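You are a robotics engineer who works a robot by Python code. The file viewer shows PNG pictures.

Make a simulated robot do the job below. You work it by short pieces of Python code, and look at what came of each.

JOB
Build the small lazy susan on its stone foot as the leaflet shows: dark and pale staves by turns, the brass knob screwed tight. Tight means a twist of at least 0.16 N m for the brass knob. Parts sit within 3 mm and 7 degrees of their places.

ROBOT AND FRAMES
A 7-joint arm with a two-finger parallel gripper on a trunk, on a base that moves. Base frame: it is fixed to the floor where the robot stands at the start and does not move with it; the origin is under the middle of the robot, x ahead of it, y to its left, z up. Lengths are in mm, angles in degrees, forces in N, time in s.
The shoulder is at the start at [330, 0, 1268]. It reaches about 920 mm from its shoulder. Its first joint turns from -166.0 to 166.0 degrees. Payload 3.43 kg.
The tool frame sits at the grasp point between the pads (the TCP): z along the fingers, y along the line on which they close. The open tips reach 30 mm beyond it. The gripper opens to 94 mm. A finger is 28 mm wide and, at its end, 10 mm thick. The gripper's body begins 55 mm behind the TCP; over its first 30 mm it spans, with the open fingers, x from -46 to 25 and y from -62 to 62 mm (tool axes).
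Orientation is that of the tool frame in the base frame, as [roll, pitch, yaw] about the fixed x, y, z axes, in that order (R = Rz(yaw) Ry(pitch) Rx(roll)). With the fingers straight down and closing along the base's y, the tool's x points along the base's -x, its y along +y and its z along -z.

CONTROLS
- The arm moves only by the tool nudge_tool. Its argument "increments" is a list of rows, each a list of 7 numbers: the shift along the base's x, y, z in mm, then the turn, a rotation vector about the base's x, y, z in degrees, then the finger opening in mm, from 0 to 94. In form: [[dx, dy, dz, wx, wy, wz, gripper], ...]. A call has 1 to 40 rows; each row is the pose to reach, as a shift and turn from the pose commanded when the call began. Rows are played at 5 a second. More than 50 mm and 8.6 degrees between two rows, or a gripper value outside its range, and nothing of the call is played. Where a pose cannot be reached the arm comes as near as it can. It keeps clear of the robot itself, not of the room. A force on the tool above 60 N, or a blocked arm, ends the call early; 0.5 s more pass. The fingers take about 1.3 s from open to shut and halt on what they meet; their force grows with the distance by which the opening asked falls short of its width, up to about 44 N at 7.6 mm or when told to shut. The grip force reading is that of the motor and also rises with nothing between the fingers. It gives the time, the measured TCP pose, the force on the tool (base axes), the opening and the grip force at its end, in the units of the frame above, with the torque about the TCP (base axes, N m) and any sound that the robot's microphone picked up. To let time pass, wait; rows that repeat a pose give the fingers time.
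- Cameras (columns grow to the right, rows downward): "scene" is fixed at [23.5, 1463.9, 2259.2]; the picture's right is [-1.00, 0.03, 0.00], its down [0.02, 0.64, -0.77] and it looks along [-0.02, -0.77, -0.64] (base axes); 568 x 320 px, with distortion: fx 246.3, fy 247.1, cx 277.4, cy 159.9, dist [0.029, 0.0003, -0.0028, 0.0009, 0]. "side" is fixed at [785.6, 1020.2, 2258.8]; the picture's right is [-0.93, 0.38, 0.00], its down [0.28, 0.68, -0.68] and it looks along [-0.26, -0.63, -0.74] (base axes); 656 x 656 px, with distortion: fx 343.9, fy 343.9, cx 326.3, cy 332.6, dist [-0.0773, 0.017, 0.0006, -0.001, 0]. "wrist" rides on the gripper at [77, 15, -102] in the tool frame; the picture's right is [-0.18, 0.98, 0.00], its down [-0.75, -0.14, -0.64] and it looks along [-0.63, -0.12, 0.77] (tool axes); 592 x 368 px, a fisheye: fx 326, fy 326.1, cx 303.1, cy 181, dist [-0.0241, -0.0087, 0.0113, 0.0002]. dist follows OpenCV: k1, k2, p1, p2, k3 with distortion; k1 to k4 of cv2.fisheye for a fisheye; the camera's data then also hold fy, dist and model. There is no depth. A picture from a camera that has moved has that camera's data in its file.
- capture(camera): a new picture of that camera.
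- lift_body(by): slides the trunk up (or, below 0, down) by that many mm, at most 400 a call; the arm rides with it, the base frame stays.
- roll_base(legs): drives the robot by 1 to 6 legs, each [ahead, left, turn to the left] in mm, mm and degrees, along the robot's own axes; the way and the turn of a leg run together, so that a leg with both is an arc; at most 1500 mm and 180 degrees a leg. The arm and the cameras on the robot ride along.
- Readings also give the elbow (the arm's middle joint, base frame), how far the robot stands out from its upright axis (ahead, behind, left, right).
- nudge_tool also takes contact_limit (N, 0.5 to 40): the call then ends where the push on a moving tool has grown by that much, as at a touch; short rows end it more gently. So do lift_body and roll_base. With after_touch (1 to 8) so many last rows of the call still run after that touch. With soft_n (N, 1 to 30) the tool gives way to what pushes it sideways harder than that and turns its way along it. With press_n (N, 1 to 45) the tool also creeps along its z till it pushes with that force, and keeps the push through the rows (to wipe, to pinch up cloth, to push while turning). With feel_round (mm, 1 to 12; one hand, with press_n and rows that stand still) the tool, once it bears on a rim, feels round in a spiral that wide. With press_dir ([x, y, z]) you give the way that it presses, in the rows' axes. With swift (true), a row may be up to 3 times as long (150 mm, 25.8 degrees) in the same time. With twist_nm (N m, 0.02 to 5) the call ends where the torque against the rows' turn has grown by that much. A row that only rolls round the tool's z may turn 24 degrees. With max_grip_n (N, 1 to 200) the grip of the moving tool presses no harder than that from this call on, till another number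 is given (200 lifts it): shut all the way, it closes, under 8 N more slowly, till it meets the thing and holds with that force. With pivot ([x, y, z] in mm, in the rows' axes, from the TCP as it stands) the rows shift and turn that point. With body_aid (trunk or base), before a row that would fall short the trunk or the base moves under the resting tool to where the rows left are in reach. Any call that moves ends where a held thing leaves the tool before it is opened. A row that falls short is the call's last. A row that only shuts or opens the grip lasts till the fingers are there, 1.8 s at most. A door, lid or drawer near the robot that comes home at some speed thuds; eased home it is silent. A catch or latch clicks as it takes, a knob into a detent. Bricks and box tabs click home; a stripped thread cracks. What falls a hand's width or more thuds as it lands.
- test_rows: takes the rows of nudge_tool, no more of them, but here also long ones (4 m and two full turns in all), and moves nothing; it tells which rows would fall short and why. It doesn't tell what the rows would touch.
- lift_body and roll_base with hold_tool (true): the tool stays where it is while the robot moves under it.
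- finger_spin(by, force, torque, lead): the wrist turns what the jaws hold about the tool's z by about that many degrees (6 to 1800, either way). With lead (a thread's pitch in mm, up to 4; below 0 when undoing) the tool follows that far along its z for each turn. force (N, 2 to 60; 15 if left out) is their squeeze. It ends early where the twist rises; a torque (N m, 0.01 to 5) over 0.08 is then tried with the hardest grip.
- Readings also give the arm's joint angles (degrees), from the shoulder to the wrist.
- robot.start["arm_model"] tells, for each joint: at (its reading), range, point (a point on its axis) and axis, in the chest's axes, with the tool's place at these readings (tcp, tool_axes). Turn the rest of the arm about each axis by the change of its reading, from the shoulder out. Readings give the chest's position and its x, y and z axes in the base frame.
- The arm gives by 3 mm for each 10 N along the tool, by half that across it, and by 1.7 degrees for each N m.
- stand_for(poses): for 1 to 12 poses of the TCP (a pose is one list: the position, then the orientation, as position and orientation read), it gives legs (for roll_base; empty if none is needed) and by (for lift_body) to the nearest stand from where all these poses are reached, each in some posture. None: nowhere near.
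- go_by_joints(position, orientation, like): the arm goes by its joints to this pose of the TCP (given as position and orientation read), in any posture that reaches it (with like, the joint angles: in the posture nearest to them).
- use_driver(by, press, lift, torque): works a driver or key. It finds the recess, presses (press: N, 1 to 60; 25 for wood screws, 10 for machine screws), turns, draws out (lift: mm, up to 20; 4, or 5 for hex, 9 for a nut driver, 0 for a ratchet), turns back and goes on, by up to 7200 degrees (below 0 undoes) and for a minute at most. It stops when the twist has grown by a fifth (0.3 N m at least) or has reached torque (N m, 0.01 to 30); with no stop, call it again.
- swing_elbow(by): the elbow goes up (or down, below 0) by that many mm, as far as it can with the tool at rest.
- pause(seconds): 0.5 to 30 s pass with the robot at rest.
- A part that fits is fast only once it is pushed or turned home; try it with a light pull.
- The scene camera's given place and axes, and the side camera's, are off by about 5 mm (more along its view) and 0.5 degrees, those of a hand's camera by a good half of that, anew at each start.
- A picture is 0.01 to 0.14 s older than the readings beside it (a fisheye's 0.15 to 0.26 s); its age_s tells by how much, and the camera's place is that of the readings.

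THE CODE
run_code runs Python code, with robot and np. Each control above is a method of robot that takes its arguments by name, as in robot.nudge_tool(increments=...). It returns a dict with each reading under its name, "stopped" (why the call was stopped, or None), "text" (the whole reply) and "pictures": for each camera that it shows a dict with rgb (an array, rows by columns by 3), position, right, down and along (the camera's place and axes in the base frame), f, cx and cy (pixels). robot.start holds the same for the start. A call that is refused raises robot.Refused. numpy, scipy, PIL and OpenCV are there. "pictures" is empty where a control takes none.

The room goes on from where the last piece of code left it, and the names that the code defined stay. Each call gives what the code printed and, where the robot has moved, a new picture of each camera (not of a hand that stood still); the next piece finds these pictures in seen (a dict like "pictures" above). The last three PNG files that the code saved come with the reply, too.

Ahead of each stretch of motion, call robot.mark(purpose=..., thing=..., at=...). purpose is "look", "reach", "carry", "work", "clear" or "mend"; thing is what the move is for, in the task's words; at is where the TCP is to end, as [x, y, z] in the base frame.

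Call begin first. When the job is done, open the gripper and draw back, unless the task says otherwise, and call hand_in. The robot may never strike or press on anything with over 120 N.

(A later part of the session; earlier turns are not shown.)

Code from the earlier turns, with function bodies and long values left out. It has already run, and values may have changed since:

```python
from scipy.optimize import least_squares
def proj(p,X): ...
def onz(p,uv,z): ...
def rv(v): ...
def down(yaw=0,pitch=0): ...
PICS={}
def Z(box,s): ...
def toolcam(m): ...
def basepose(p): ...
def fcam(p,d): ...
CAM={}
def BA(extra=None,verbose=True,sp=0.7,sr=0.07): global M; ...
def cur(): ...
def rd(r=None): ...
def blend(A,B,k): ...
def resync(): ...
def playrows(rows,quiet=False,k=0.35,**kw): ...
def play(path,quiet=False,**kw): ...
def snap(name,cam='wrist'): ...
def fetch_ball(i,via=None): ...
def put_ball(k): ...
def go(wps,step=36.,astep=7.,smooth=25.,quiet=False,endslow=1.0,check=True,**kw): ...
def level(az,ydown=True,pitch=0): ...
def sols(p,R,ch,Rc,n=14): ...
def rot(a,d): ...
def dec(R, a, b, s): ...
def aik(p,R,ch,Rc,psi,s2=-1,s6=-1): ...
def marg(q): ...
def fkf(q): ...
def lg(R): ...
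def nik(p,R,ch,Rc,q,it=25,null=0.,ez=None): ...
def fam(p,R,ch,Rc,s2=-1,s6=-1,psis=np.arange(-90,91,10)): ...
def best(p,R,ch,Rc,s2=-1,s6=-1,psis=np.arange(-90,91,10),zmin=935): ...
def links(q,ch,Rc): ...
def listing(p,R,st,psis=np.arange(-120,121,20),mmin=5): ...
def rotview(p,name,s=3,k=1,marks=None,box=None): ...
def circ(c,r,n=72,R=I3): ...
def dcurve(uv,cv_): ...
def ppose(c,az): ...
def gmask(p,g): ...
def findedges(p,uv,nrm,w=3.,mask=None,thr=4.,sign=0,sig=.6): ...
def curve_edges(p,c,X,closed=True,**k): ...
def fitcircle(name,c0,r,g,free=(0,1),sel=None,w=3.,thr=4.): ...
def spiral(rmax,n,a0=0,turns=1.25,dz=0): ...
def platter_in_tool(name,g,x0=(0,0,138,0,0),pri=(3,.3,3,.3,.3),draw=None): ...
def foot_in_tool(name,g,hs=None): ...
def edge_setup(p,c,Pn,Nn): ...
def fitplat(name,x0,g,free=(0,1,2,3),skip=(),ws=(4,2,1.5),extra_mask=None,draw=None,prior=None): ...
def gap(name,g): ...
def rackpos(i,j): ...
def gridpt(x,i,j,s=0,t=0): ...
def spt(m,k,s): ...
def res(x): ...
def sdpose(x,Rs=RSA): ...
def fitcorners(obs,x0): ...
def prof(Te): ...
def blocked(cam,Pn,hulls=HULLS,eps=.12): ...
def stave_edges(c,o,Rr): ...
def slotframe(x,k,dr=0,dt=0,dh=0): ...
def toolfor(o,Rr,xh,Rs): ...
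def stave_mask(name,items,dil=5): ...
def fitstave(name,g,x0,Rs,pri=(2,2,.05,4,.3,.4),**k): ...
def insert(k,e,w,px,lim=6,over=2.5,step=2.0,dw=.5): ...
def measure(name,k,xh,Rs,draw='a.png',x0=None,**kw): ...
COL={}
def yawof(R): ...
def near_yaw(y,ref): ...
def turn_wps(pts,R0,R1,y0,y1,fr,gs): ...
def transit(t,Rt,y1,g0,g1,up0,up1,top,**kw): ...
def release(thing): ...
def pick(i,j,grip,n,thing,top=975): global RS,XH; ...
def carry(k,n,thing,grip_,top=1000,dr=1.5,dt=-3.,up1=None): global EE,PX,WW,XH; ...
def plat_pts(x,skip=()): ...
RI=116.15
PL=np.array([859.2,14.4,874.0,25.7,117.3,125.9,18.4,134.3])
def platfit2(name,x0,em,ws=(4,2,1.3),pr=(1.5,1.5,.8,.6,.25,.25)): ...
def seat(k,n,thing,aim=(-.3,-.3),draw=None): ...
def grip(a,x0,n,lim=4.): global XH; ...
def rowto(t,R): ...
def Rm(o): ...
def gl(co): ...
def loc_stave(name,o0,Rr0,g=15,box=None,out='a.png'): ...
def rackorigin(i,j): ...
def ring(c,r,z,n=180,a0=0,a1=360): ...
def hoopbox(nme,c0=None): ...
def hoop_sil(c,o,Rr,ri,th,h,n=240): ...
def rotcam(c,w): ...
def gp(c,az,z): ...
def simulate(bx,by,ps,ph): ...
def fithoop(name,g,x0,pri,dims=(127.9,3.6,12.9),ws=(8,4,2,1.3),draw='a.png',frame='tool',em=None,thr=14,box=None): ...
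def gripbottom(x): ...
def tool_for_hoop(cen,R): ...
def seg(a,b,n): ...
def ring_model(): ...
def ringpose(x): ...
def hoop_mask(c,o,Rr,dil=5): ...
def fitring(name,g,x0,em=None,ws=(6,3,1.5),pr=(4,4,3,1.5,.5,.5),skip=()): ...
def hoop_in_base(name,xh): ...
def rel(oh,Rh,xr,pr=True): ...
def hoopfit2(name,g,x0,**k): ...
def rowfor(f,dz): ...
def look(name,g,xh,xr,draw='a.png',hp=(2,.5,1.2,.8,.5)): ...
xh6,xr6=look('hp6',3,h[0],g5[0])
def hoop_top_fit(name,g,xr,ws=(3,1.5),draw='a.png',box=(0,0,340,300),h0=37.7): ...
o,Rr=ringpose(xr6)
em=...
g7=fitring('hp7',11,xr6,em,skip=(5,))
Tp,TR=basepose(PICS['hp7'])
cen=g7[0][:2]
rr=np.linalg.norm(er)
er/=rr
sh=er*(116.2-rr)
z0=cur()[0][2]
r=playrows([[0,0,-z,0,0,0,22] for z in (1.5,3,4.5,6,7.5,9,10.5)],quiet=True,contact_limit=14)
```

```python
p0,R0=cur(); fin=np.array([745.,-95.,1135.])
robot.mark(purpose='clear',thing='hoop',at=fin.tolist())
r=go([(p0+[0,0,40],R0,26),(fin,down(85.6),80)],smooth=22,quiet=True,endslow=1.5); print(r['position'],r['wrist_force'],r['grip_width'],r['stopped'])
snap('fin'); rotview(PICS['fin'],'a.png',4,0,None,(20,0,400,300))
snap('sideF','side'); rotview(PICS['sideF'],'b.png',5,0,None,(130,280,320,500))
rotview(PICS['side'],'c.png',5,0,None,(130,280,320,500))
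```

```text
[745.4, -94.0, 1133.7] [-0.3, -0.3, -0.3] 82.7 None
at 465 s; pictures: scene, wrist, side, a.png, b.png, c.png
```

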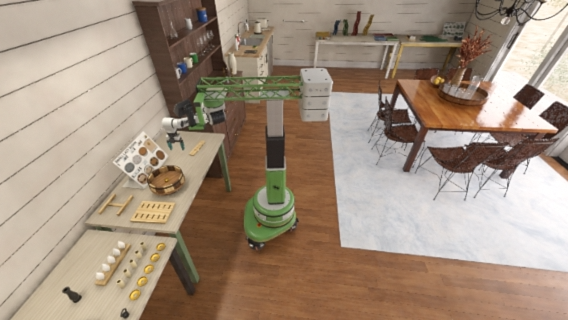

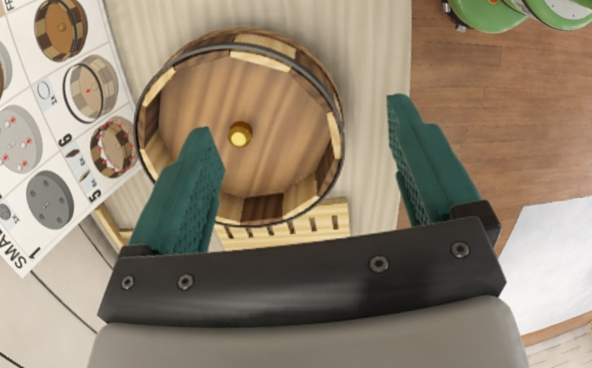

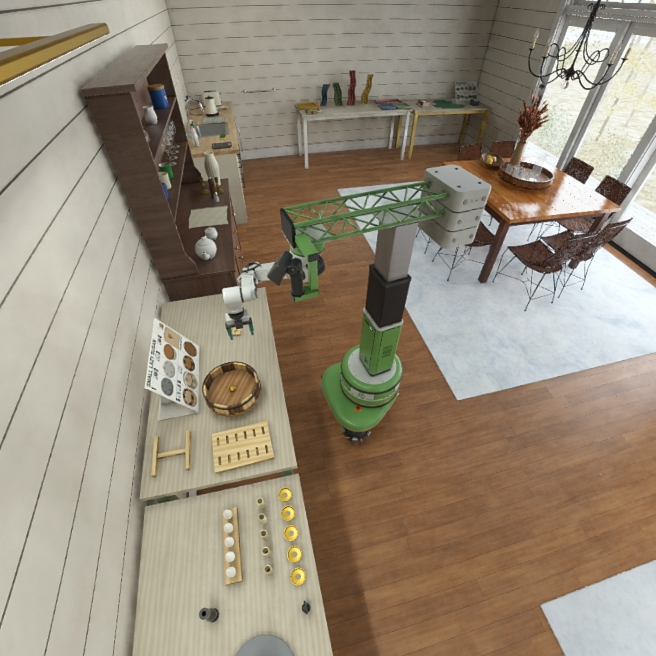

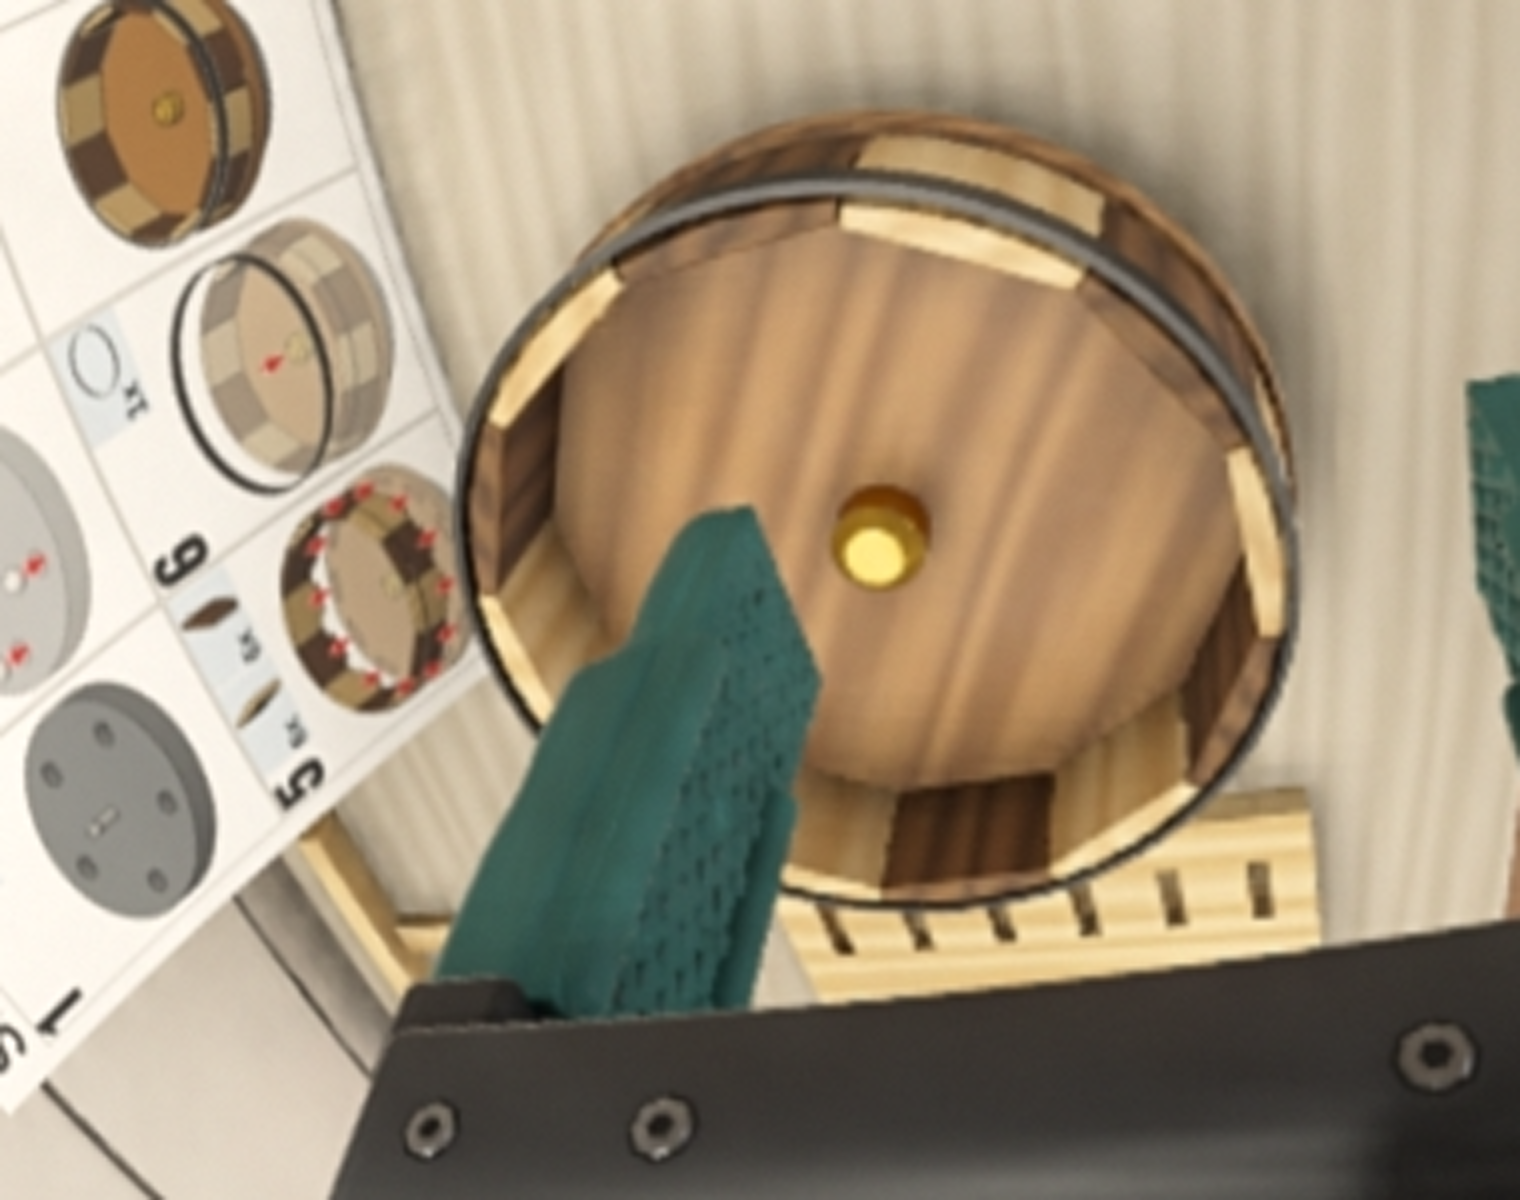

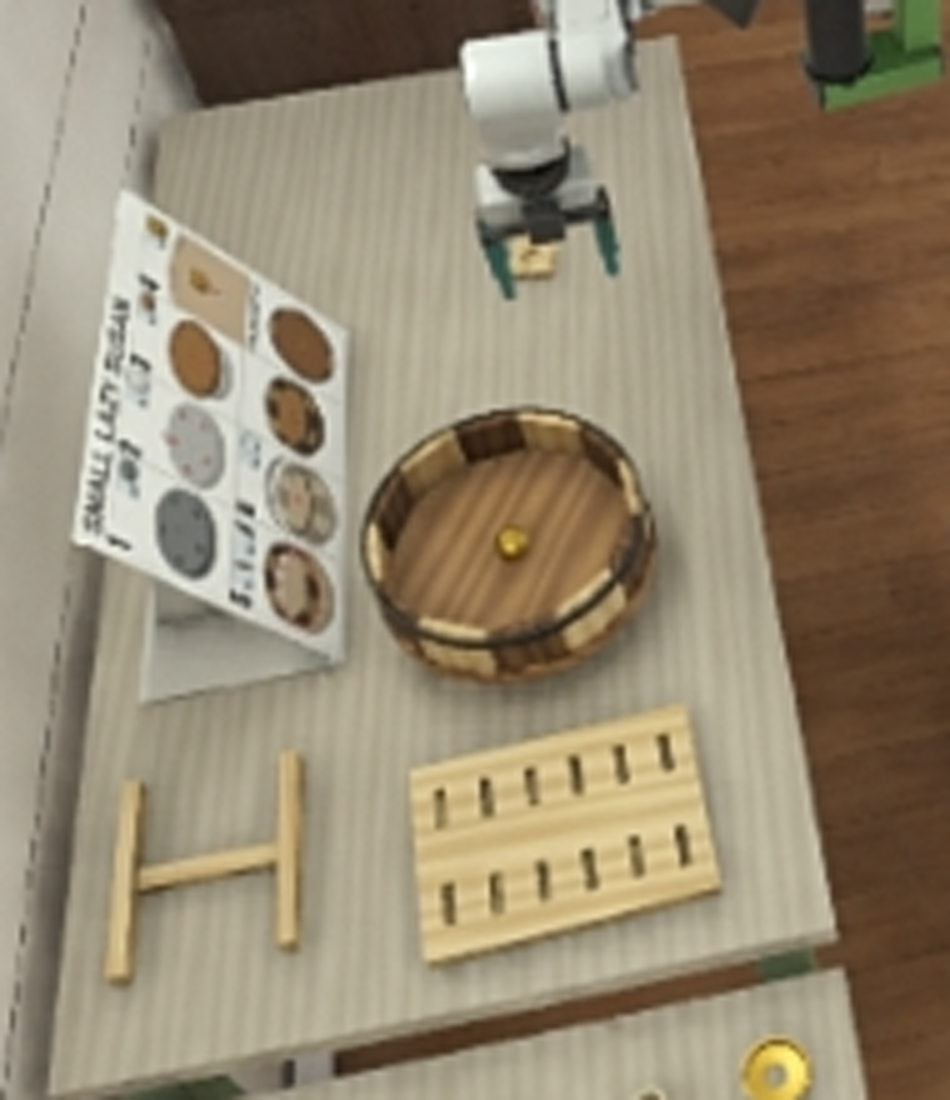

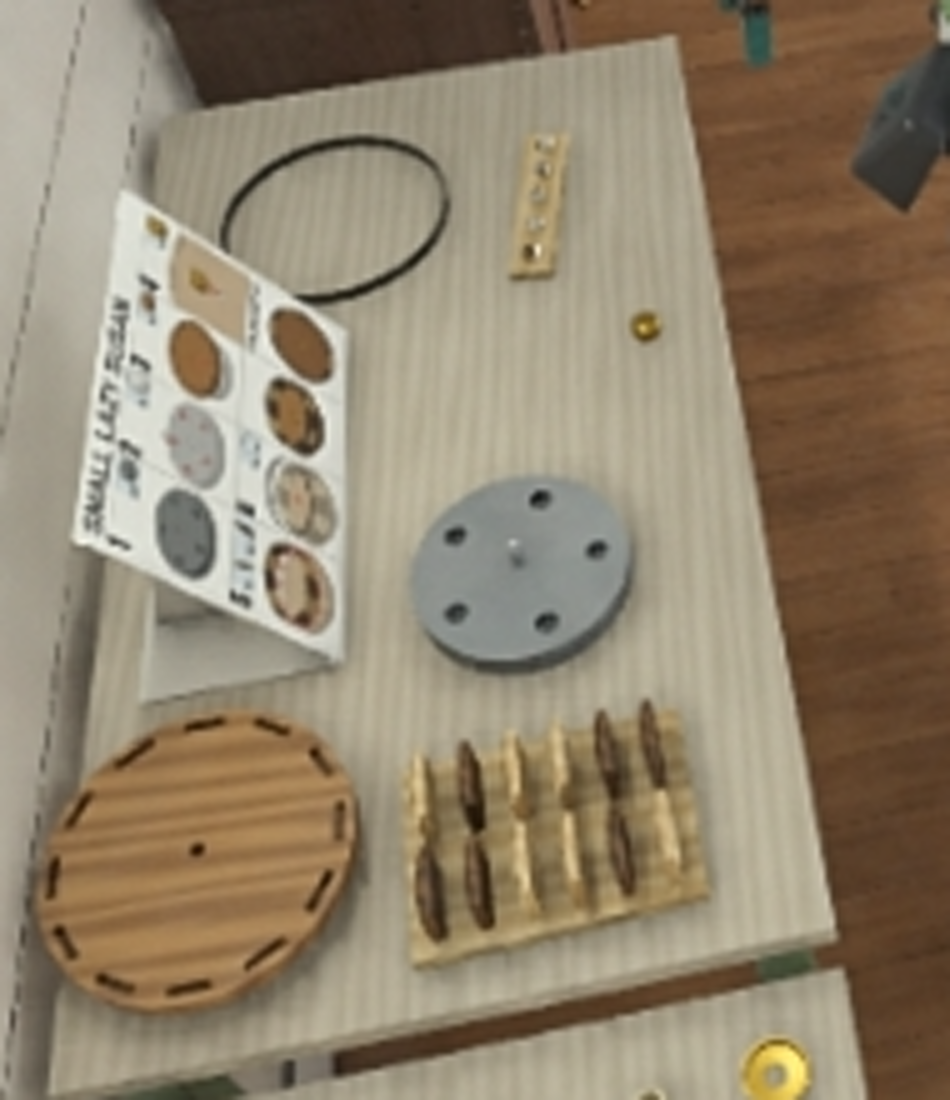

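```python
gf=fitring('fin',80,np.r_[PL[:4],0,0],None,ws=(4,2,1.3),skip=(5,)); print(np.round(gf[0],2).tolist(),gf[1:3])
yf=hoop_top_fit('fin',80,gf[0],ws=(1.5,1.),box=(120,10,360,240))
cs_=CAM['side']
for nm_,pts in [('start',[(403,772),(678,712),(710,892),(416,963)]),('end',[(411,771),(686,705),(720,886),(425,961)])]:
    Q=np.array([onz(cs_,Z((130,280),5)(*q) if callable(Z((130,280),5)) else None,839) for q in pts]) if False else np.array([np.ravel(onz(cs_,np.array([130+(q[0]+.5)/5-.5,280+(q[1]+.5)/5-.5]),839)) for q in pts])
    print(nm_,np.round(Q.mean(0),1),round(np.degrees(np.arctan2(*((Q[0]-Q[1]+Q[3]-Q[2])[[1,0]]))),1))
print(COL)
```

```text
[859.26, 15.28, 872.44, 26.07, -0.39, 0.48] ([53, 101, 50, 15, 57, 0], 0.27)
fin hoop vs ring [0.18, -0.74, 38.4, 0.38, -0.3] n [278, 65, 96] sd [0.1, 0.11, 0.22, 0.09, 0.1] res 0.18
  centre off [0.18, -0.74] tilt [-0.3, -0.38] hoop bottom over platter by azimuth {0: 39.1, 45: 39.5, 90: 39.3, 135: 38.5, 180: 37.7, 225: 37.3, 270: 37.5, 315: 38.3}
start [891.4 291.6 839. ] -7.5
end [883.3 290.8 839. ] -6.5
{11: 'pale', 10: 'dark', 9: 'pale', 8: 'dark', 7: 'pale', 6: 'dark', 5: 'pale', 4: 'dark', 3: 'pale', 2: 'dark', 1: 'pale', 0: 'dark'}
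at 465 s; pictures: a.png
```

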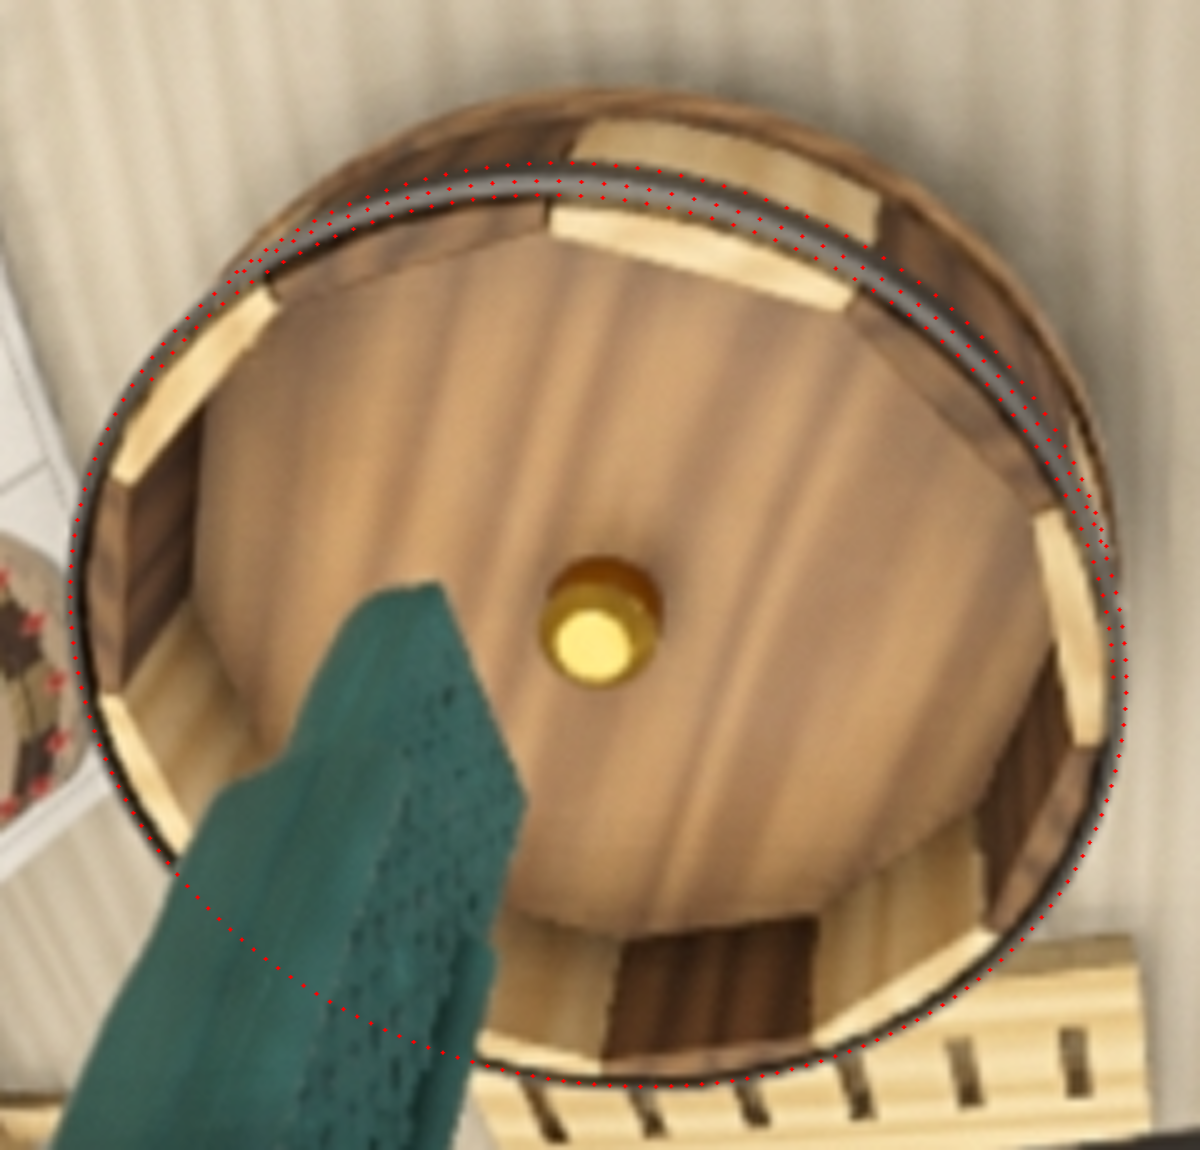

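Request:
hand_in()

```text
Handed in.
```

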